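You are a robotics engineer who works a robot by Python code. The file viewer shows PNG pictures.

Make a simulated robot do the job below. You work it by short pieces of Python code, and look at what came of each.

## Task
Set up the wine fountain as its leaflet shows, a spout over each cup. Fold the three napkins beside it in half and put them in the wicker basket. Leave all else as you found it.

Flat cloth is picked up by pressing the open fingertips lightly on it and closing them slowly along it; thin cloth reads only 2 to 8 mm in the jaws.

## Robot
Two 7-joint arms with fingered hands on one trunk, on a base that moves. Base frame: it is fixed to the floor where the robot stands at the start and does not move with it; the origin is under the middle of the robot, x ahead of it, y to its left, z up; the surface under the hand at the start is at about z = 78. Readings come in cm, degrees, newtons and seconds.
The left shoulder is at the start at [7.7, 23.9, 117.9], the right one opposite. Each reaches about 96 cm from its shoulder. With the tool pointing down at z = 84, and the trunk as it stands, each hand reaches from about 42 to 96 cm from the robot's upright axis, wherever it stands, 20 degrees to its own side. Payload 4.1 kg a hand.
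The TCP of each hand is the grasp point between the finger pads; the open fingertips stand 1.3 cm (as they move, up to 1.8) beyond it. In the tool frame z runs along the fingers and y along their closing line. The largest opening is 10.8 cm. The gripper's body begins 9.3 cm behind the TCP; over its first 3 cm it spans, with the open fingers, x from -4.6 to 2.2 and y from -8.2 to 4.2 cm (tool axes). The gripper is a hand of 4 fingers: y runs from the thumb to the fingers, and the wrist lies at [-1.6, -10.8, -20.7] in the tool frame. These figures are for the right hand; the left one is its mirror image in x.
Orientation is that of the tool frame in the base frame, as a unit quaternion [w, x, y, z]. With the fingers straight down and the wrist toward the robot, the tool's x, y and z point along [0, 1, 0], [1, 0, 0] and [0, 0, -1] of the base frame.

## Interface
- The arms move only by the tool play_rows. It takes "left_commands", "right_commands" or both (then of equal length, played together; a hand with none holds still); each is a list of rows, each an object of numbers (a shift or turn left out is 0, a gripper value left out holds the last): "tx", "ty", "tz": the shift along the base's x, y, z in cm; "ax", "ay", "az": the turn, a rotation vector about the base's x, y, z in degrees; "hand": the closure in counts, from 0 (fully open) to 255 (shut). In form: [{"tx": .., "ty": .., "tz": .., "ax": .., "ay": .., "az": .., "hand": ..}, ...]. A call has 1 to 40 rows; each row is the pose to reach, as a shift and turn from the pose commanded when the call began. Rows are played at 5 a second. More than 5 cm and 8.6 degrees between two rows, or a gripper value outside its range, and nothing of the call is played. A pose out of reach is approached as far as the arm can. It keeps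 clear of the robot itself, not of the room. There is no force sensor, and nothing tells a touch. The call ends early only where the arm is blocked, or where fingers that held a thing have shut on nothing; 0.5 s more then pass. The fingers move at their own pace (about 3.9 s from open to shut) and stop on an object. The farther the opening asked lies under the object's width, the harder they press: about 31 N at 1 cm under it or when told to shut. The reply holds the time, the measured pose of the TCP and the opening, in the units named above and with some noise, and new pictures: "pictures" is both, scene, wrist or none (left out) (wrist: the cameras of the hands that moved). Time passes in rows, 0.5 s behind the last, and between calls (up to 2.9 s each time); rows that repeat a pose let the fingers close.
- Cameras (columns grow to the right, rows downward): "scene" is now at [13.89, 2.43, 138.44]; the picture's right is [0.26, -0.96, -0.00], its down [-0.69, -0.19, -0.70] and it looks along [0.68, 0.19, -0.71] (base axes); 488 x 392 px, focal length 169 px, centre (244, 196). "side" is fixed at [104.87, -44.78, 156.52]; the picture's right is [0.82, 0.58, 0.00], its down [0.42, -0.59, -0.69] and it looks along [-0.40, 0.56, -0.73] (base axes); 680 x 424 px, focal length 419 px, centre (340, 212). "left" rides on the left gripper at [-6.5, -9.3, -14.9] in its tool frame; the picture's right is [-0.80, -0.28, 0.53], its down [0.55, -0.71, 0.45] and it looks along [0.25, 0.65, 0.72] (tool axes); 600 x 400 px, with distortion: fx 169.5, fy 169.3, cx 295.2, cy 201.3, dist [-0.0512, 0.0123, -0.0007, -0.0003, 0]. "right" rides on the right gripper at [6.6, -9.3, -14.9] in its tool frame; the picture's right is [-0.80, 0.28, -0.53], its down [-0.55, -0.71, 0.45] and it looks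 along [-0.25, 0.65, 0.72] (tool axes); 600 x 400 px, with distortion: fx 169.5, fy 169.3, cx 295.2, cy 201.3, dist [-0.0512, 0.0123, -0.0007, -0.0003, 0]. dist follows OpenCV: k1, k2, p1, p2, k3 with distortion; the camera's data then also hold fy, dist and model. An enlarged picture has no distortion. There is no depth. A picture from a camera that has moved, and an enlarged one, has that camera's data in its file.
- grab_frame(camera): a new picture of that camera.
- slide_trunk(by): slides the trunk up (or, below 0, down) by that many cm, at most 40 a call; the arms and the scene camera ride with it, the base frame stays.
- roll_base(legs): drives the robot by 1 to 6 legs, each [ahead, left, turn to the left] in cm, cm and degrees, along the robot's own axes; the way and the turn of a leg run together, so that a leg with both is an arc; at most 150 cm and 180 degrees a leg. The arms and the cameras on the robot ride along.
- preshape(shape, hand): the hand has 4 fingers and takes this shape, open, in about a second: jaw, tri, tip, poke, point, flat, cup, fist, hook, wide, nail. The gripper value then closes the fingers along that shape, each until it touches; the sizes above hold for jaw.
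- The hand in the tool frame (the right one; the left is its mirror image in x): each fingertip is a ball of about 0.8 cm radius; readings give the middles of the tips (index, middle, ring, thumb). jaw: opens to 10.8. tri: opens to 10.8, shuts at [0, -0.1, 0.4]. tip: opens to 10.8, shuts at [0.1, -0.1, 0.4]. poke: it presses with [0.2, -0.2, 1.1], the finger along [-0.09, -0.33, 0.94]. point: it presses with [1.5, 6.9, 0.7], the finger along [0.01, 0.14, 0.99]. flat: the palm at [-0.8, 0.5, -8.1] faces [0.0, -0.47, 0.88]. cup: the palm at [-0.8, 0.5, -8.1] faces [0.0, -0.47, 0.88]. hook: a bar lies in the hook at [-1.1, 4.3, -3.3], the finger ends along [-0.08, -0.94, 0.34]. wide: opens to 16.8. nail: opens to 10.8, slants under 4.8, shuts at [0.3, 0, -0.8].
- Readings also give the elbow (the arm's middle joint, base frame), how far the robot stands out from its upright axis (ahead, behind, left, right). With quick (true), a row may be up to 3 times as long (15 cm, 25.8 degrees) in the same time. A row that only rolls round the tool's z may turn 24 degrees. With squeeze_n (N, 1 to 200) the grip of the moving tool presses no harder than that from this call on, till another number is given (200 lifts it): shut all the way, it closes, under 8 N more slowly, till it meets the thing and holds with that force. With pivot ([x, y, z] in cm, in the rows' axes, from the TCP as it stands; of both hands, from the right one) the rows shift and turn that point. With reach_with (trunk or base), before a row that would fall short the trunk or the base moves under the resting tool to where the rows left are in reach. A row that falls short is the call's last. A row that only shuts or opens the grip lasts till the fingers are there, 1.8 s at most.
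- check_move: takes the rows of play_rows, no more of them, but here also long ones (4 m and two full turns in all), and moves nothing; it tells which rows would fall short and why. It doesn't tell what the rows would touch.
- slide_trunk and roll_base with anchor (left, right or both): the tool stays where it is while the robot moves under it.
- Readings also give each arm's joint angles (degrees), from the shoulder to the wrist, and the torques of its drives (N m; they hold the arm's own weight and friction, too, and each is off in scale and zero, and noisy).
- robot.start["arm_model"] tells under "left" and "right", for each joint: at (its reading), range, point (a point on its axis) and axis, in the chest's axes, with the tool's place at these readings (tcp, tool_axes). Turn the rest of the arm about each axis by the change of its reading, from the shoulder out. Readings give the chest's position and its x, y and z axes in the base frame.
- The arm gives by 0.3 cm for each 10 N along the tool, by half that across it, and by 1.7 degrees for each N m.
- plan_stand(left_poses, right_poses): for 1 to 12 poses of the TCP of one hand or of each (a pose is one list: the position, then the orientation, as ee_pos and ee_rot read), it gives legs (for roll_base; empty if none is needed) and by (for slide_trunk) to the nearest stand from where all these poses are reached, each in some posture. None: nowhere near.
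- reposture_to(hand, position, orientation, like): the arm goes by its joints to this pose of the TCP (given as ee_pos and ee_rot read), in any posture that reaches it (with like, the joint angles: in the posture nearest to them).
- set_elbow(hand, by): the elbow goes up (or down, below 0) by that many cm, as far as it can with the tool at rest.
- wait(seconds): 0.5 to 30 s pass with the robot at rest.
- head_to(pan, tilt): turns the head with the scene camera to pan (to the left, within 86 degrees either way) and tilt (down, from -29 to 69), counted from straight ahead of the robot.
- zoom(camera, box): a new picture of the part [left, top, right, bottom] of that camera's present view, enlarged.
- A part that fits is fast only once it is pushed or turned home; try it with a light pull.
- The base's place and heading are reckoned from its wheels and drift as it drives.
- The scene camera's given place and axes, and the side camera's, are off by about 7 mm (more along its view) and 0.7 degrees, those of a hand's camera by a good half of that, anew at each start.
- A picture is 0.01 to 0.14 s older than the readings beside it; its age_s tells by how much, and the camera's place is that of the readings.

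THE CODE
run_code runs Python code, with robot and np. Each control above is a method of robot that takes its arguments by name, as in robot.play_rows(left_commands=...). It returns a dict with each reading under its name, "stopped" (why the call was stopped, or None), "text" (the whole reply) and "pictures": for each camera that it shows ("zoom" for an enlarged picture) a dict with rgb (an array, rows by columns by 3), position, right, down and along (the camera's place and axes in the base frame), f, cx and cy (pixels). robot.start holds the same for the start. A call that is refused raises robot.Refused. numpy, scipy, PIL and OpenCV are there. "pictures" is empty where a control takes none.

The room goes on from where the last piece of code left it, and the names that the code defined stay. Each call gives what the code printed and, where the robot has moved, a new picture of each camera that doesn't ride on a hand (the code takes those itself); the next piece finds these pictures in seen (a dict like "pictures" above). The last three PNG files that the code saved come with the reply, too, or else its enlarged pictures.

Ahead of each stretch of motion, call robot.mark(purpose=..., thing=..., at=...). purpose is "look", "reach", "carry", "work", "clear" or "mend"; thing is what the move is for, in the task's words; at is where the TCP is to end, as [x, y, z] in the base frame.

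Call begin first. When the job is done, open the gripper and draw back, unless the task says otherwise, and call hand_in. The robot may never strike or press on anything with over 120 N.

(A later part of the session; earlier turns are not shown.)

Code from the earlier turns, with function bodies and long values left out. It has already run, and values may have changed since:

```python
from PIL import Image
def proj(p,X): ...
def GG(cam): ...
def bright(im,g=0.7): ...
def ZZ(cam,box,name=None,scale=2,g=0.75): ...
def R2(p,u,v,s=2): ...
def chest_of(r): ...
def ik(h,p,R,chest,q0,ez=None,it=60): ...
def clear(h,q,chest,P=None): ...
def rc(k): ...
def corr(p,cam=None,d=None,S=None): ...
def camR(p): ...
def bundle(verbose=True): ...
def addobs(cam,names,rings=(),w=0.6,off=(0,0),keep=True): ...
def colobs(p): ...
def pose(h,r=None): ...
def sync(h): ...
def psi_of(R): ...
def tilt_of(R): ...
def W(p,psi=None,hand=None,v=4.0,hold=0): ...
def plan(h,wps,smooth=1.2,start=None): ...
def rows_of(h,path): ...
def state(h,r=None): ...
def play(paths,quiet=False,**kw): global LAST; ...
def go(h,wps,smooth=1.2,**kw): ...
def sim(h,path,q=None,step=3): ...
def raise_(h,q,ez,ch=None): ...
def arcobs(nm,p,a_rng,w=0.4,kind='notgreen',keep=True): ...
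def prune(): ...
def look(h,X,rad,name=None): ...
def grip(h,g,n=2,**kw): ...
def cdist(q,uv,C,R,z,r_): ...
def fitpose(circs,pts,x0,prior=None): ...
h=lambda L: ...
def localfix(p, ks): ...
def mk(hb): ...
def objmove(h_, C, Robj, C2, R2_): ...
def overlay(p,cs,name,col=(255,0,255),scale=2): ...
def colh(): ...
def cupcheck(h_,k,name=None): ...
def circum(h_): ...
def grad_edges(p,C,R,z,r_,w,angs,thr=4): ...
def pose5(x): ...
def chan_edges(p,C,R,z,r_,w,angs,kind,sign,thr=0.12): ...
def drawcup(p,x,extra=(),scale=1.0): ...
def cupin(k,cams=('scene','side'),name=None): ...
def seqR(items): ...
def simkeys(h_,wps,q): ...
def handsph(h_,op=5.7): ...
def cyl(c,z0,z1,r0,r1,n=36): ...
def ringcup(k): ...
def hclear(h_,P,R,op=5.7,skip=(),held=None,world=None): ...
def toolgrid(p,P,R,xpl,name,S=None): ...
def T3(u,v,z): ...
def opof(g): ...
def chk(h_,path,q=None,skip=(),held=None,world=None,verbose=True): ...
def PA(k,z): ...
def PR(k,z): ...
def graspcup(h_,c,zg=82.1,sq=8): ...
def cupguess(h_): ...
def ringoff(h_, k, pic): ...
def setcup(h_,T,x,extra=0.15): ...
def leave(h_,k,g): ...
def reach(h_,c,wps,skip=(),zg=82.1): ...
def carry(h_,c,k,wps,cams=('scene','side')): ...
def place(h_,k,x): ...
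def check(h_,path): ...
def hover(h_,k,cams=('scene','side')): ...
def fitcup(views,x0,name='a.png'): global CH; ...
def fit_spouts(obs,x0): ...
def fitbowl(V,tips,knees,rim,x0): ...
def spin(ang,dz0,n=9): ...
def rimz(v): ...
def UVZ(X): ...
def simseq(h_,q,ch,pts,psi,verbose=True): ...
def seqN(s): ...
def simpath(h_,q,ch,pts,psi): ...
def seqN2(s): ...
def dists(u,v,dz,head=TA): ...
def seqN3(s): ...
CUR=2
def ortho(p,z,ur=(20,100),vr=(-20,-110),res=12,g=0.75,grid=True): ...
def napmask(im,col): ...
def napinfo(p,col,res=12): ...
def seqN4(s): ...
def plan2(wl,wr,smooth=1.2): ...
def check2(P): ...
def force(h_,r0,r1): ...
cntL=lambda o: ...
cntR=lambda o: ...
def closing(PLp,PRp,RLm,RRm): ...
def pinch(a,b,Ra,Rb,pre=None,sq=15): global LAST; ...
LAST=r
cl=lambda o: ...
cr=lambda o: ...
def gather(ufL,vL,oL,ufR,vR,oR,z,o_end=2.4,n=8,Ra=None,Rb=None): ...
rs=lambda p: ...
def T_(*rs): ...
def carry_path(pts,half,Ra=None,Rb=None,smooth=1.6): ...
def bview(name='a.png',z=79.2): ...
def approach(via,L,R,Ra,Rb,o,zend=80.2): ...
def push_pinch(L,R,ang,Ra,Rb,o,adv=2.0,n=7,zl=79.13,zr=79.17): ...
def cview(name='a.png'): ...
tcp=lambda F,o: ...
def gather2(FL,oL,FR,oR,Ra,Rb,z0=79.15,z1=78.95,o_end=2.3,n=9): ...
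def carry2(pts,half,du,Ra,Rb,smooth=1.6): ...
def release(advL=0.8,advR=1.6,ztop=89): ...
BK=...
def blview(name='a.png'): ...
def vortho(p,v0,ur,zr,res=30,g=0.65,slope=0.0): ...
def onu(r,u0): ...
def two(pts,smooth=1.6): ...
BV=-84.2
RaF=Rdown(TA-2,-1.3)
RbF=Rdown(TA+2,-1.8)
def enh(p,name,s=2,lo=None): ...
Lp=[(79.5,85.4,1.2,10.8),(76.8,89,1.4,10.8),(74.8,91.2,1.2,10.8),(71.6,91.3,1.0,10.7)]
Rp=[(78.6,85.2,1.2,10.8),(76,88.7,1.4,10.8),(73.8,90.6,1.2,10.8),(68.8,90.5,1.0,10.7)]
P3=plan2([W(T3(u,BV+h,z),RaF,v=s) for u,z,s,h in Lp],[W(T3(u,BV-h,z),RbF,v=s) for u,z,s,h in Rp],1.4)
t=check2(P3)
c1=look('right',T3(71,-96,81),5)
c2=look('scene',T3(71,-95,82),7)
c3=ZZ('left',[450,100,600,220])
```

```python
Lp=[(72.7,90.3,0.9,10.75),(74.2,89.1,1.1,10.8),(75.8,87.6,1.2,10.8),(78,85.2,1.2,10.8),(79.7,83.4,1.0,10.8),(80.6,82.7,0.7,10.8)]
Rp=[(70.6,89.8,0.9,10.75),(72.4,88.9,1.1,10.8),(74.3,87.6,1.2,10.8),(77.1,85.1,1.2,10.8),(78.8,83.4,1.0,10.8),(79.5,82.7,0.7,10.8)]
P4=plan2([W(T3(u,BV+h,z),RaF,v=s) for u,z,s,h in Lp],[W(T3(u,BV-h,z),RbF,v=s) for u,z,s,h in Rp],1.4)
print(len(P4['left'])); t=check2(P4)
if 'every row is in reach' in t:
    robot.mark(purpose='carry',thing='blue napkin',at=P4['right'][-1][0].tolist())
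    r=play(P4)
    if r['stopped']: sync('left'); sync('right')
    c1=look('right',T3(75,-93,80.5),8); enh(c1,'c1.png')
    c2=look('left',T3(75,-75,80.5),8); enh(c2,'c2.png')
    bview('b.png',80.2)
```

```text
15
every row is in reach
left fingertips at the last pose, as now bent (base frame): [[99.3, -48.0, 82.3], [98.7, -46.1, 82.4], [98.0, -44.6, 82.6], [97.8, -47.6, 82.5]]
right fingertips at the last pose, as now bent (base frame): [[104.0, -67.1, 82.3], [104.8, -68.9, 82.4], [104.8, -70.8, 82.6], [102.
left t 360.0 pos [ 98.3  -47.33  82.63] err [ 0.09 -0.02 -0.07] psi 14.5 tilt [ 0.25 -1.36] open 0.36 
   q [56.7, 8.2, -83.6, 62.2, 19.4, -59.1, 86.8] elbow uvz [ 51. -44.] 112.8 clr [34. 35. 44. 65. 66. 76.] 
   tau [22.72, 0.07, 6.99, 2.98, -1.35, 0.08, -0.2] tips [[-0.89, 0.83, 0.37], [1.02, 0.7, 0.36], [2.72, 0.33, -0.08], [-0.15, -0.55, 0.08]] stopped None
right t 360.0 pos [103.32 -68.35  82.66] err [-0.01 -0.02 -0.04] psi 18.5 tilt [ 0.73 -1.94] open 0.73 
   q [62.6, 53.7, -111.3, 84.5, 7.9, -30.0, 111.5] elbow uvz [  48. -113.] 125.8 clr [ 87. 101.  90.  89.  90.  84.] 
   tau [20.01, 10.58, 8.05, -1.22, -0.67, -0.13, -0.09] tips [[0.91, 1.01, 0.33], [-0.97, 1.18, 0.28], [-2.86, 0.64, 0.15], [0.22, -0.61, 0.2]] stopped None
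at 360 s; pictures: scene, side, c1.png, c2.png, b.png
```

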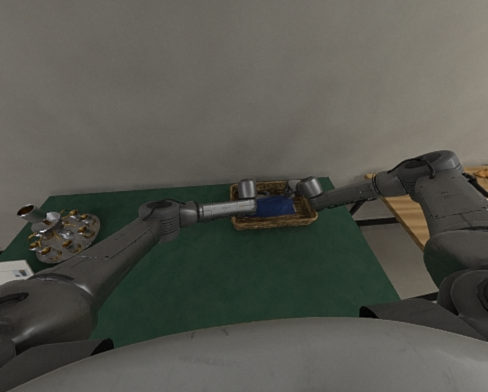

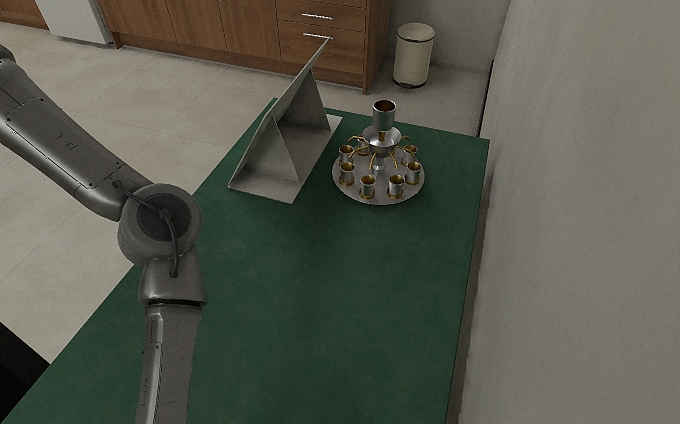

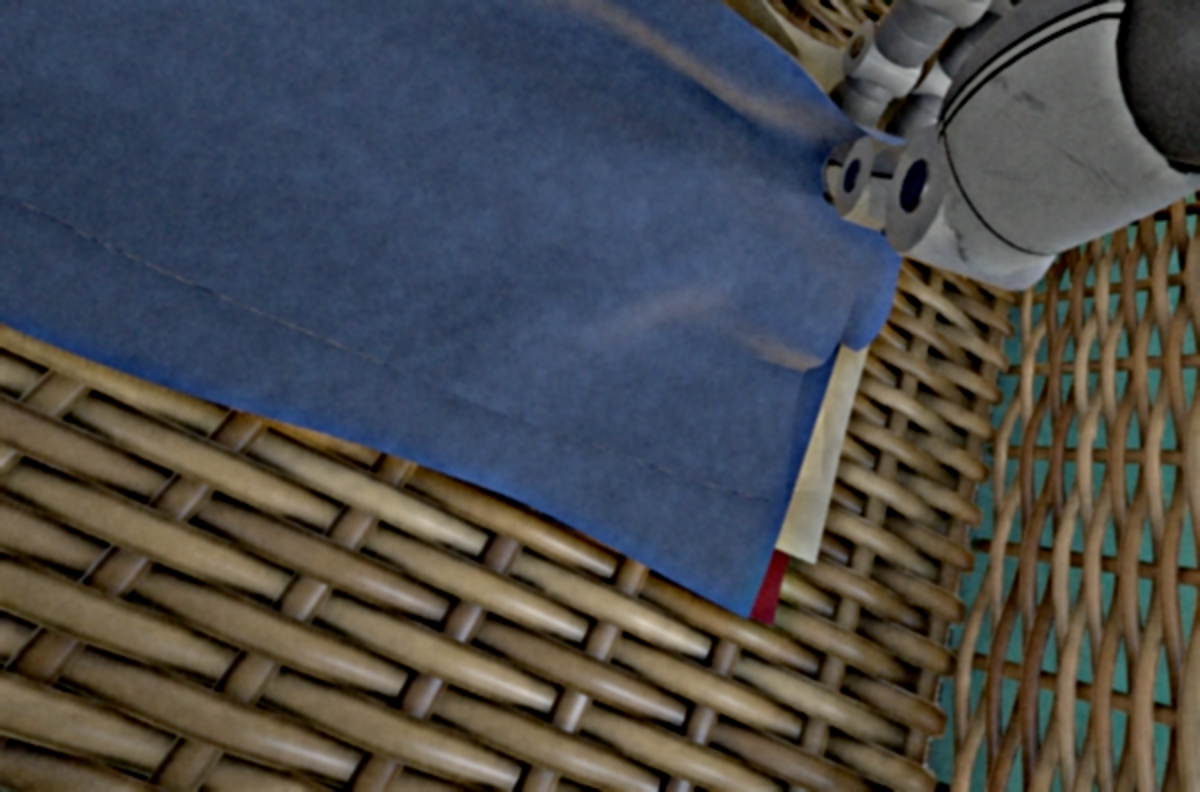

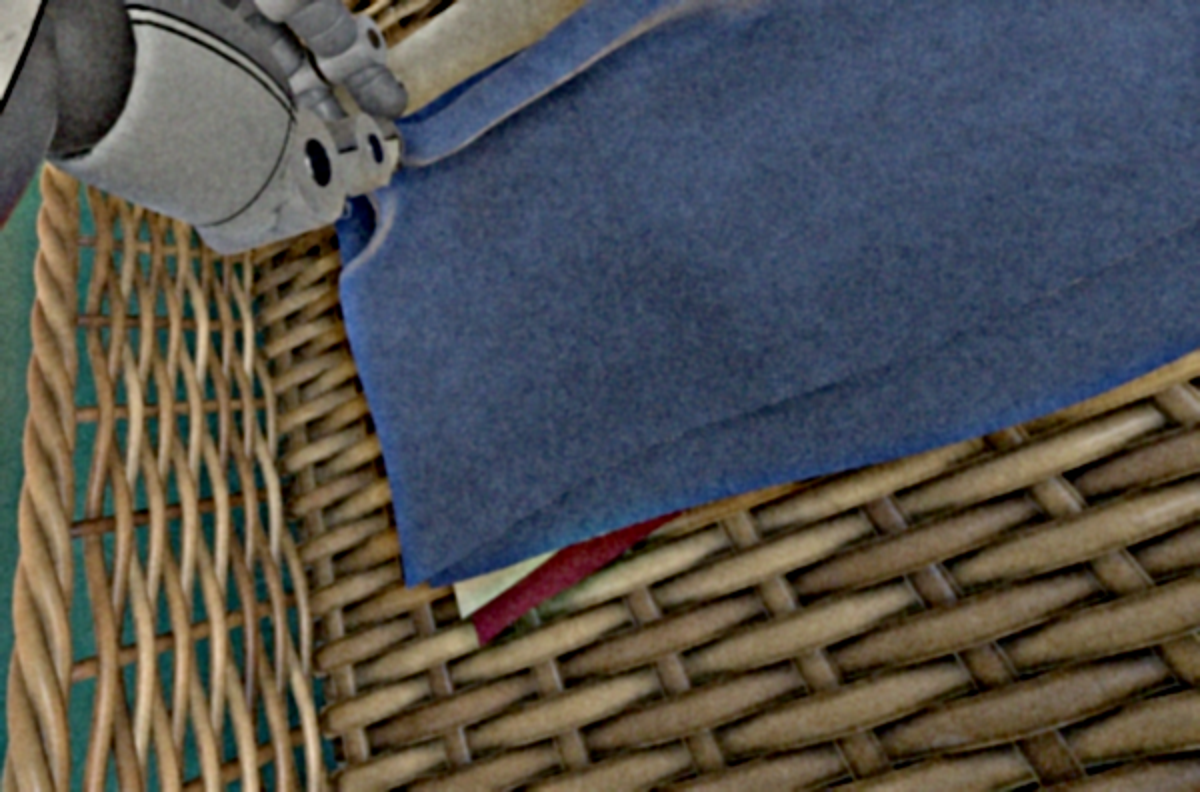

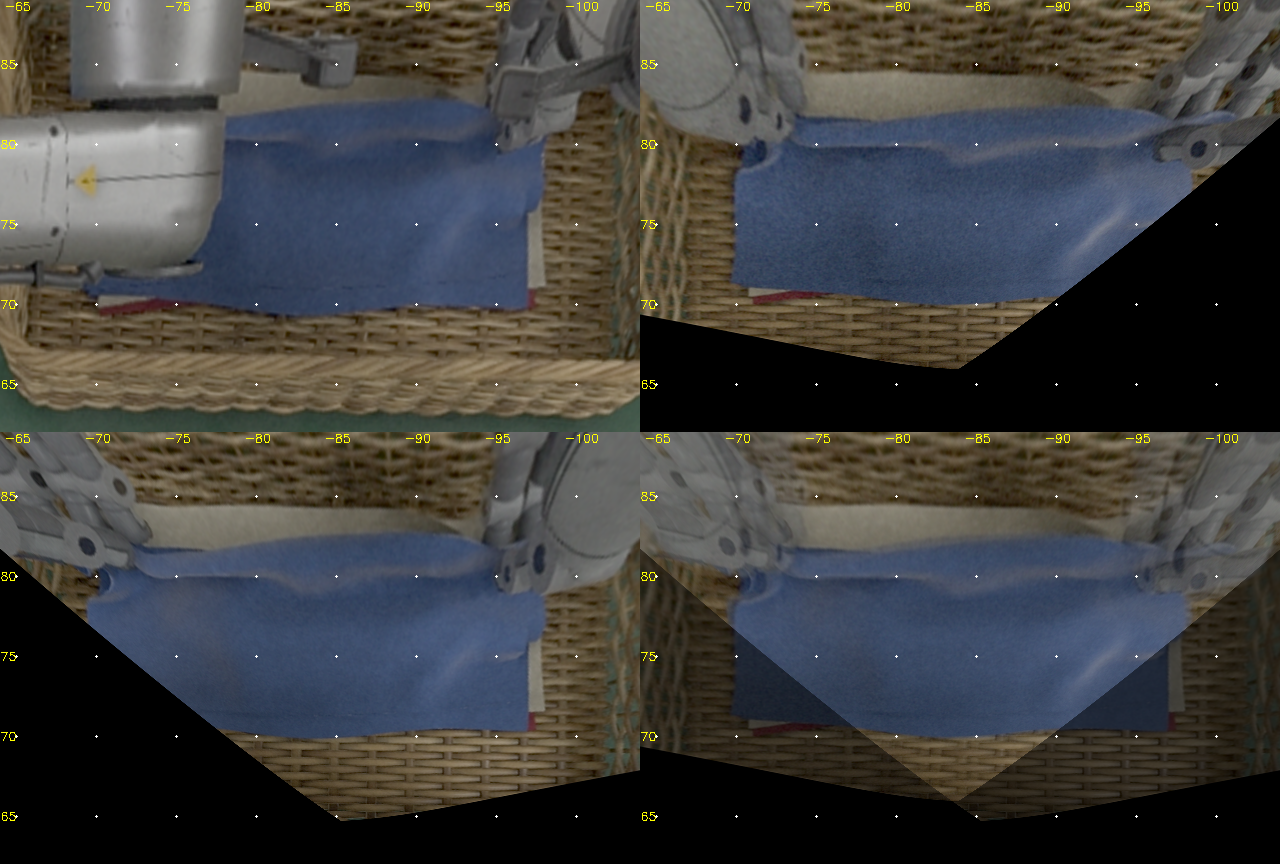

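```python
P5=release(1.4,1.6,89.5)
print([min(hclear(h,p,R,3.0,world={'bk':BK})[0] for p,R,g in P5[h]) for h in P5]); t=check2(P5)
if 'every row is in reach' in t:
    robot.mark(purpose='clear',thing='blue napkin',at=P5['right'][-1][0].tolist())
    r=play(P5)
    if r['stopped']: sync('left'); sync('right')
    c1=look('right',T3(77,-92,80.5),10); enh(c1,'c1.png')
    c2=look('left',T3(77,-76,80.5),10); enh(c2,'c2.png')
    bview('b.png',80.2)
```

```text
[1.3, 2.1]
every row is in reach
left fingertips at the last pose, as now bent (base frame): [[98.0, -47.8, 89.1], [97.4, -46.0, 89.2], [96.7, -44.4, 89.4], [96.6, -47.5, 89.3]]
right fingertips at the last pose, as now bent (base frame): [[102.7, -67.0, 89.1], [103.5, -68.7, 89.2], [103.5, -70.6, 89.4], [101.
left t 362.4 pos [ 97.02 -47.09  89.41] err [ 0.1   0.09 -0.09] psi 14.5 tilt [ 0.25 -1.36] open 3.14 
   q [59.4, 14.3, -80.4, 77.4, 21.8, -69.4, 86.5] elbow uvz [ 52. -41.] 115.3 clr [32. 32. 42. 64. 65. 75.] 
   tau [23.72, 0.68, 8.72, 3.44, -1.34, -0.1, -0.28] tips [[-0.81, 2.33, 0.45], [0.98, 2.38, 0.42], [2.68, 2.42, -0.08], [0.19, -2.45, 0.3]] stopped None
right t 362.4 pos [102.11 -68.15  89.42] err [ 0.08  0.04 -0.08] psi 18.5 tilt [ 0.66 -2.03] open 3.07 
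   q [70.8, 59.9, -114.8, 97.0, 12.6, -34.7, 110.0] elbow uvz [  48. -115.] 131.7 clr [ 87. 102.  90.  89.  90.  84.] 
   tau [20.54, 8.67, 7.56, -0.54, -0.61, -0.15, 0.0] tips [[0.84, 2.43, 0.48], [-1.02, 2.46, 0.44], [-2.83, 2.38, 0.07], [-0.18, -2.45, 0.31]] stopped None
at 362 s; pictures: scene, side, c1.png, c2.png, b.png
```

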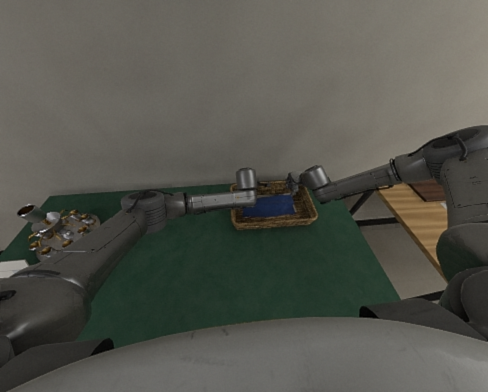

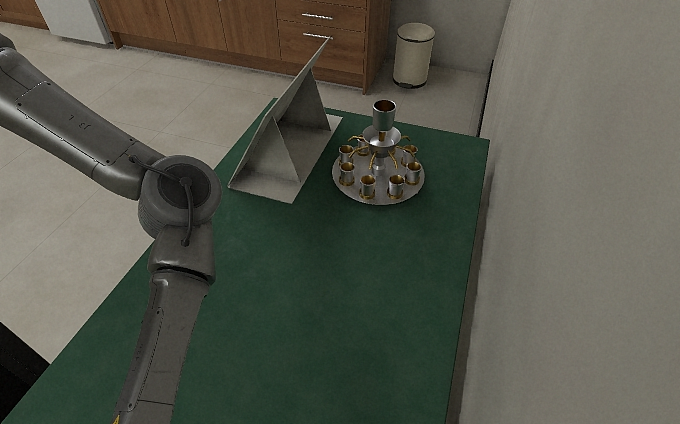

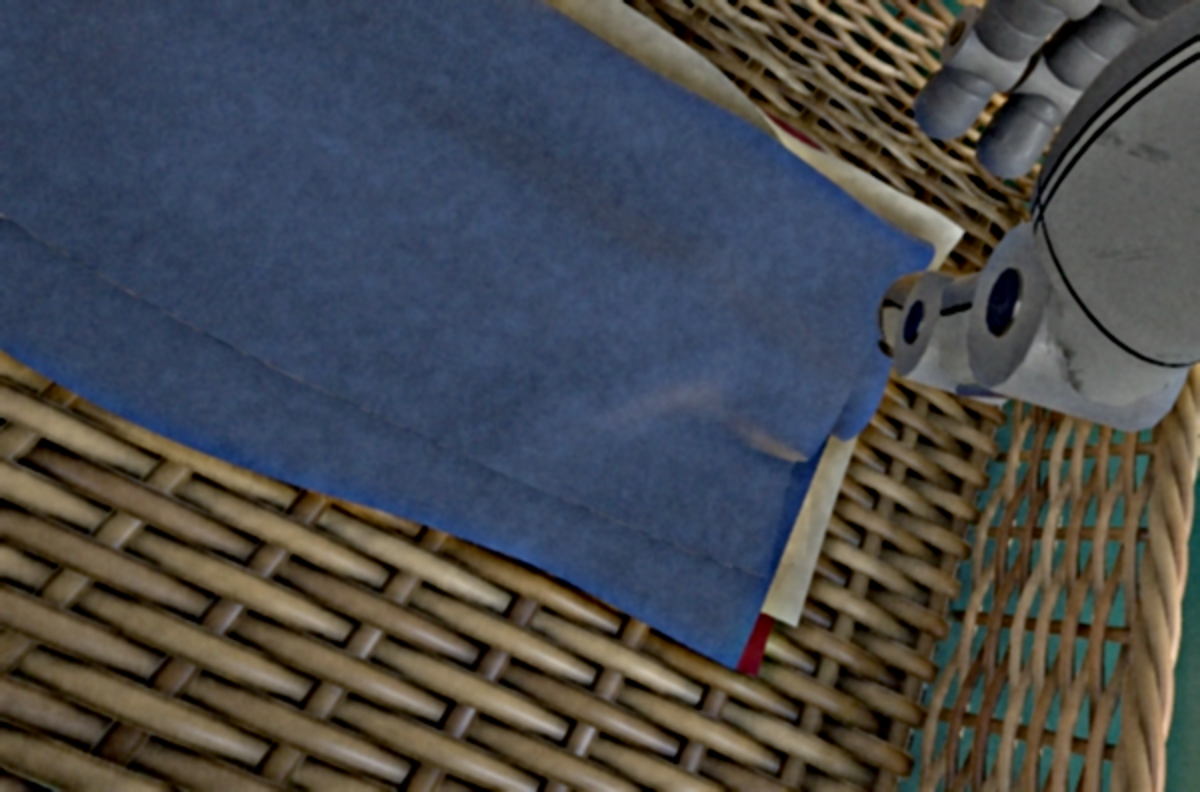

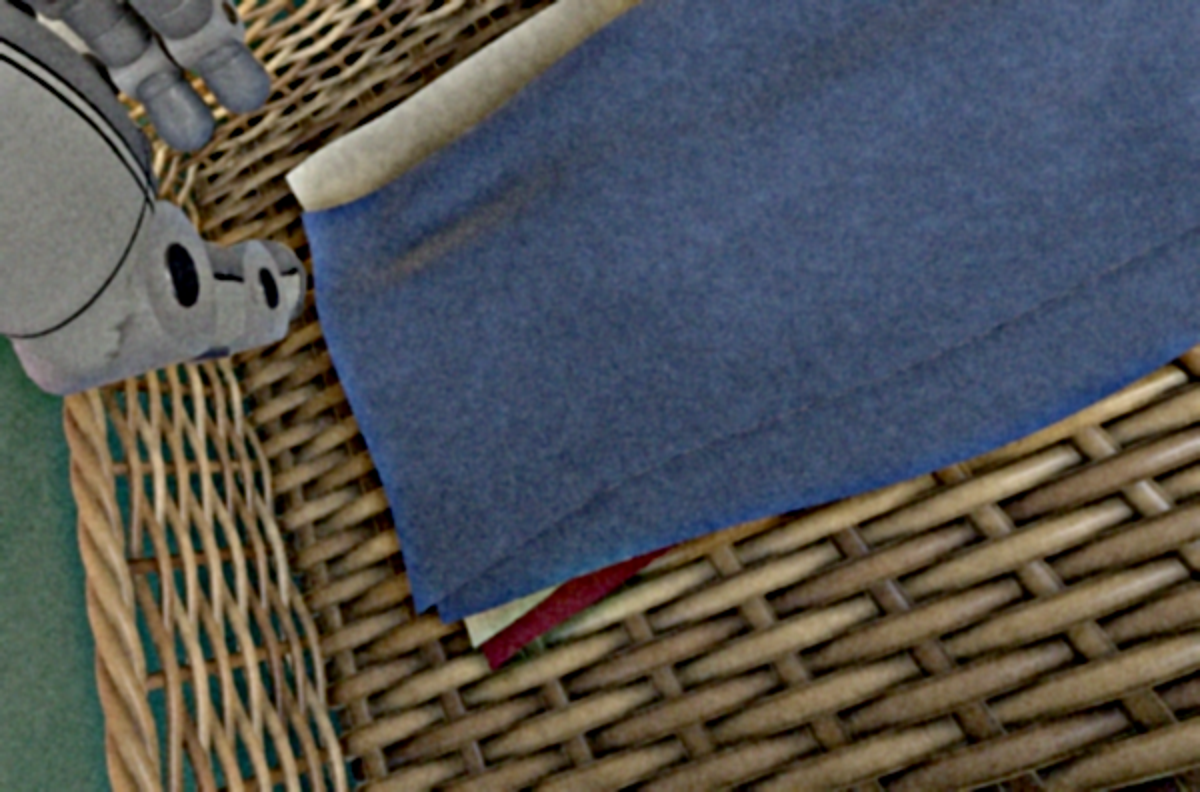

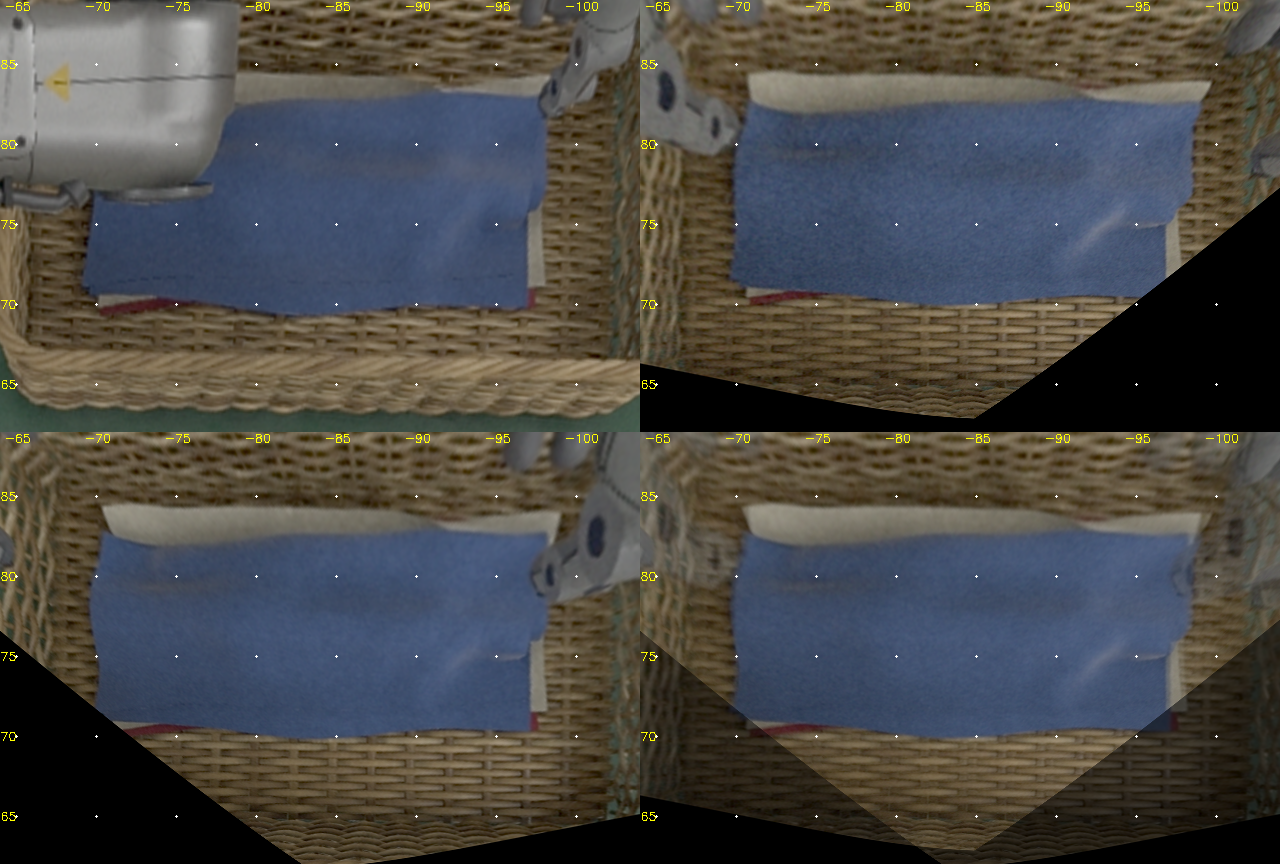

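```python
P6=plan2([W(T3(76.5,-70.5,95),RaF,hand=130,v=3.0),W(T3(69,-60,101),RaF,hand=0,v=3.6),W(T3(63,-52,102),RaF,hand=0,v=3.0)],
         [W(T3(75.5,-95.5,95),RbF,hand=140,v=3.0),W(T3(69,-100,101),RbF,hand=0,v=3.6),W(T3(63,-104,102),RbF,hand=0,v=3.0)],2.0)
print(len(P6['left']),[min(hclear(h,p,R,10.0,world={'bk':BK})[0] for p,R,g in P6[h]) for h in P6]); t=check2(P6)
q=np.array(LAST['left_joint angles']); ch=chest_of(LAST)
for p,R,g in P6['left']:
    q,e=ik('left',p,R,ch,q)
print('leaflet clearance at the end',clear('left',q,ch).round(0),e)
if 'every row is in reach' in t:
    robot.mark(purpose='clear',thing='wicker basket',at=P6['right'][-1][0].tolist())
    r=play(P6)
    if r['stopped']: sync('left'); sync('right')
    e3=look('scene',T3(76,BV,81),22,'e3.png')
    f1=ZZ('side',[315,90,445,215],'f1.png',2,0.7)
    f2=ZZ('scene',[10,190,120,280],'f2.png',2,0.7)
```

```text
12 [4.9, 5.7]
every row is in reach
left fingertips at the last pose, as now bent (base frame): [[77.8, -32.0, 101.6], [77.4, -30.2, 101.6], [76.9, -28.6, 102.0], [72.9, -32.2, 101.6]]
right fingertips at the last pose, as now bent (base frame): [[92.1, -80.0, 101.6], [92.7, -81.8, 101.5], [93.3, -83.5, 101.9], [
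leaflet clearance at the end [13. 14. 22. 43. 44. 53.] 0.009421870821291764
left t 365.2 pos [ 75.31 -31.81 101.98] err [ 0.08  0.02 -0.02] psi 14.5 tilt [ 0.18 -1.45] open 10.59 
   q [49.8, 52.6, -74.1, 136.6, 21.3, -89.1, 90.7] elbow uvz [ 45. -16.] 120.6 clr [14. 14. 22. 43. 44. 53.] 
   tau [17.58, 5.66, 8.47, 3.82, -1.45, -0.16, -0.28] tips [[-0.94, 5.99, 0.41], [0.92, 6.05, 0.5], [2.79, 6.22, 0.07], [0.69, -6.11, 0.23]] stopped None
right t 365.2 pos [ 90.06 -81.65 102.  ] err [-0.03  0.02  0.  ] psi 18.5 tilt [ 0.73 -1.94] open 11.95 
   q [79.3, 93.1, -122.6, 129.0, 7.9, -36.0, 102.3] elbow uvz [  31. -125.] 142.5 clr [ 87. 114.  98.  98.  98.  92.] 
   tau [12.36, 6.45, 7.65, 0.47, -0.83, -0.14, 0.03] tips [[0.92, 6.62, 0.03], [-1.06, 6.62, 0.14], [-2.8, 6.68, -0.2], [-0.87, -6.49, -0.02]] stopped None
at 366 s; pictures: scene, side, e3.png, f1.png, f2.png
```

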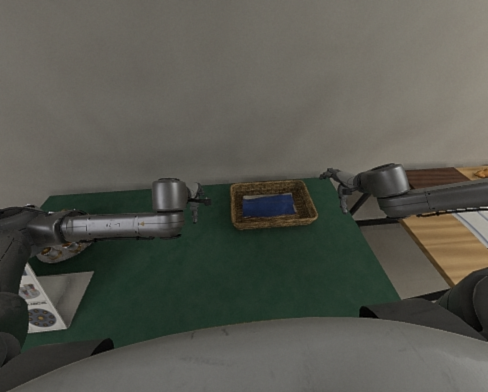

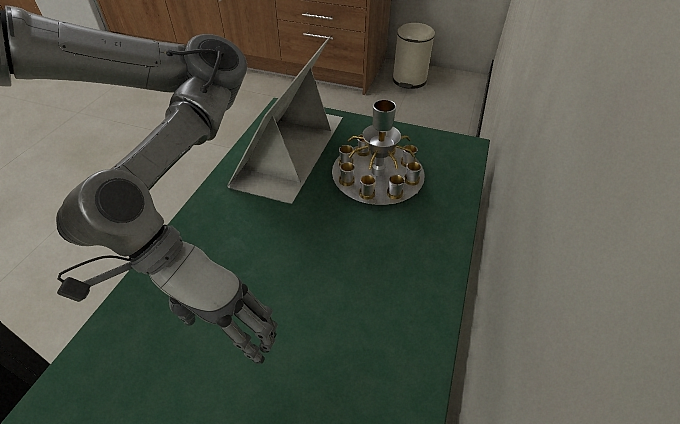

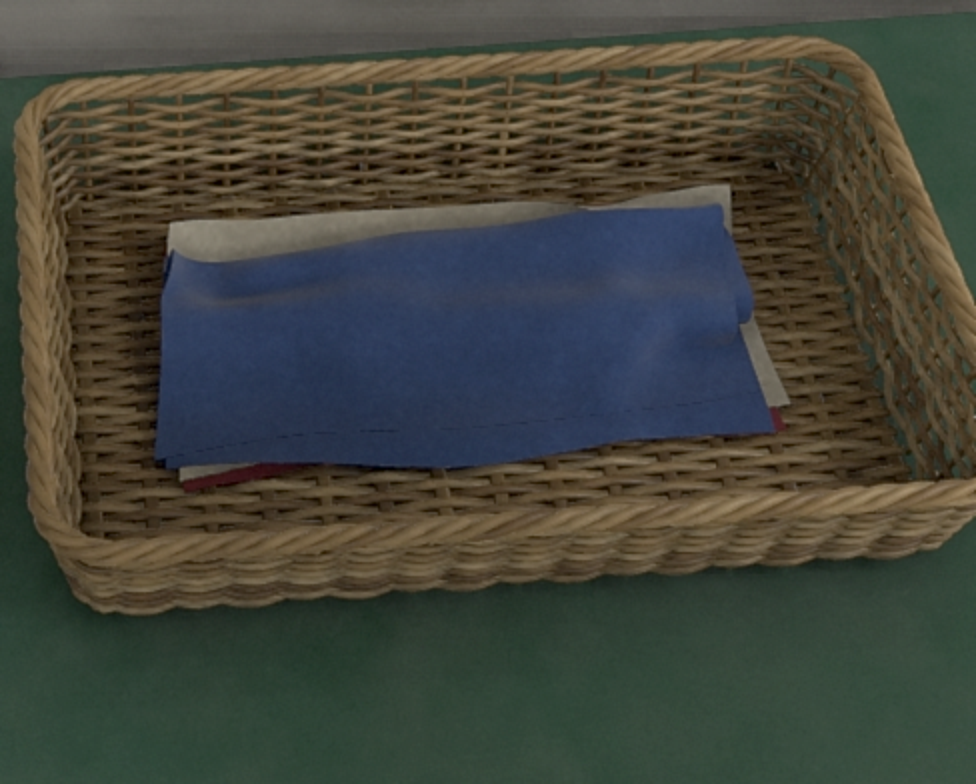

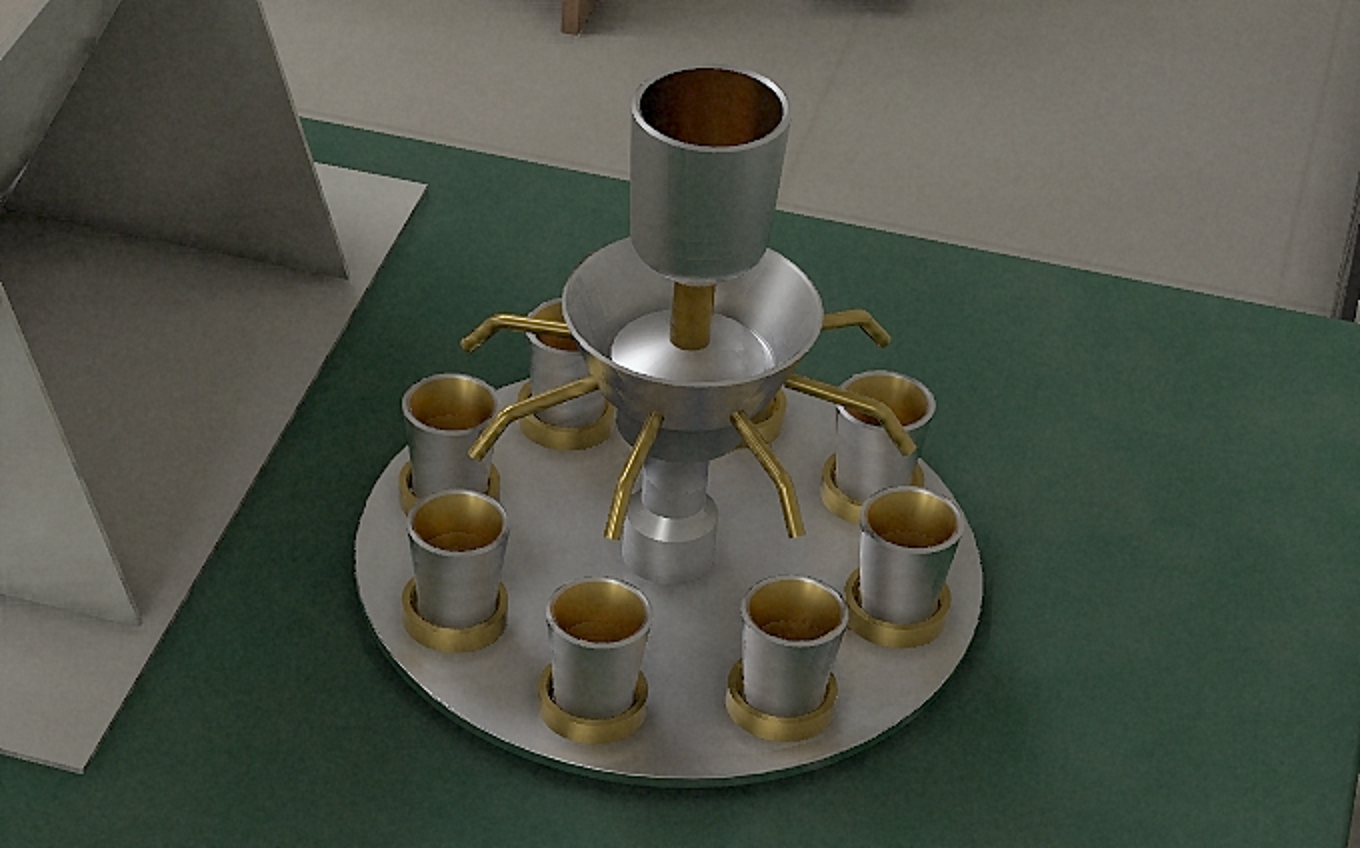

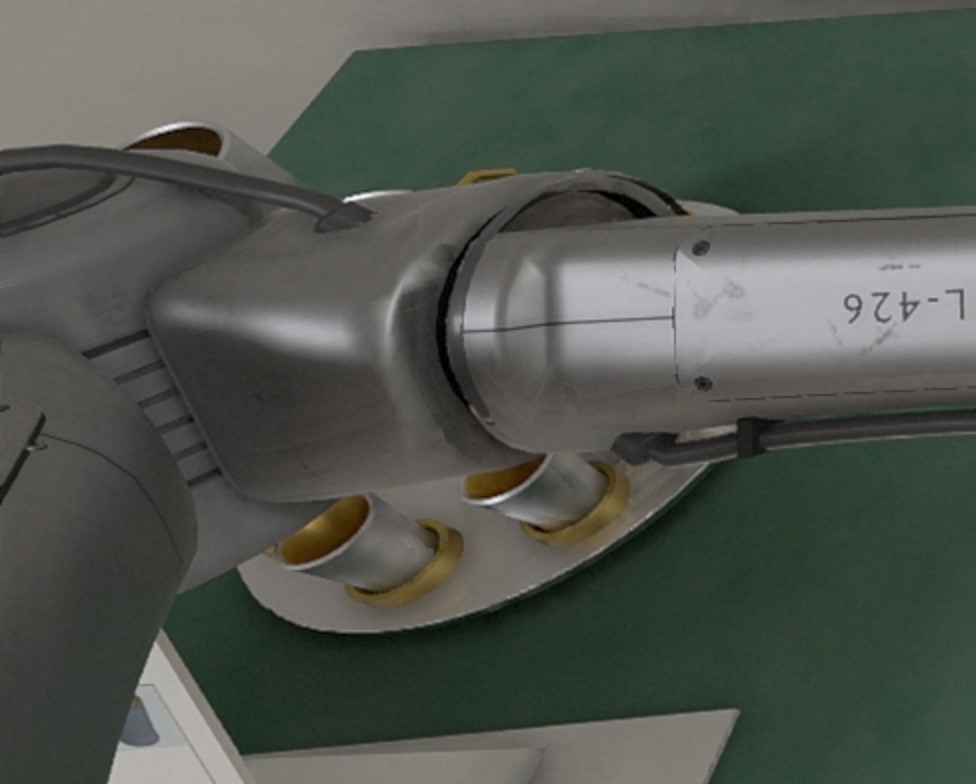

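Request:
hand_in()

```text
Handed in.
```

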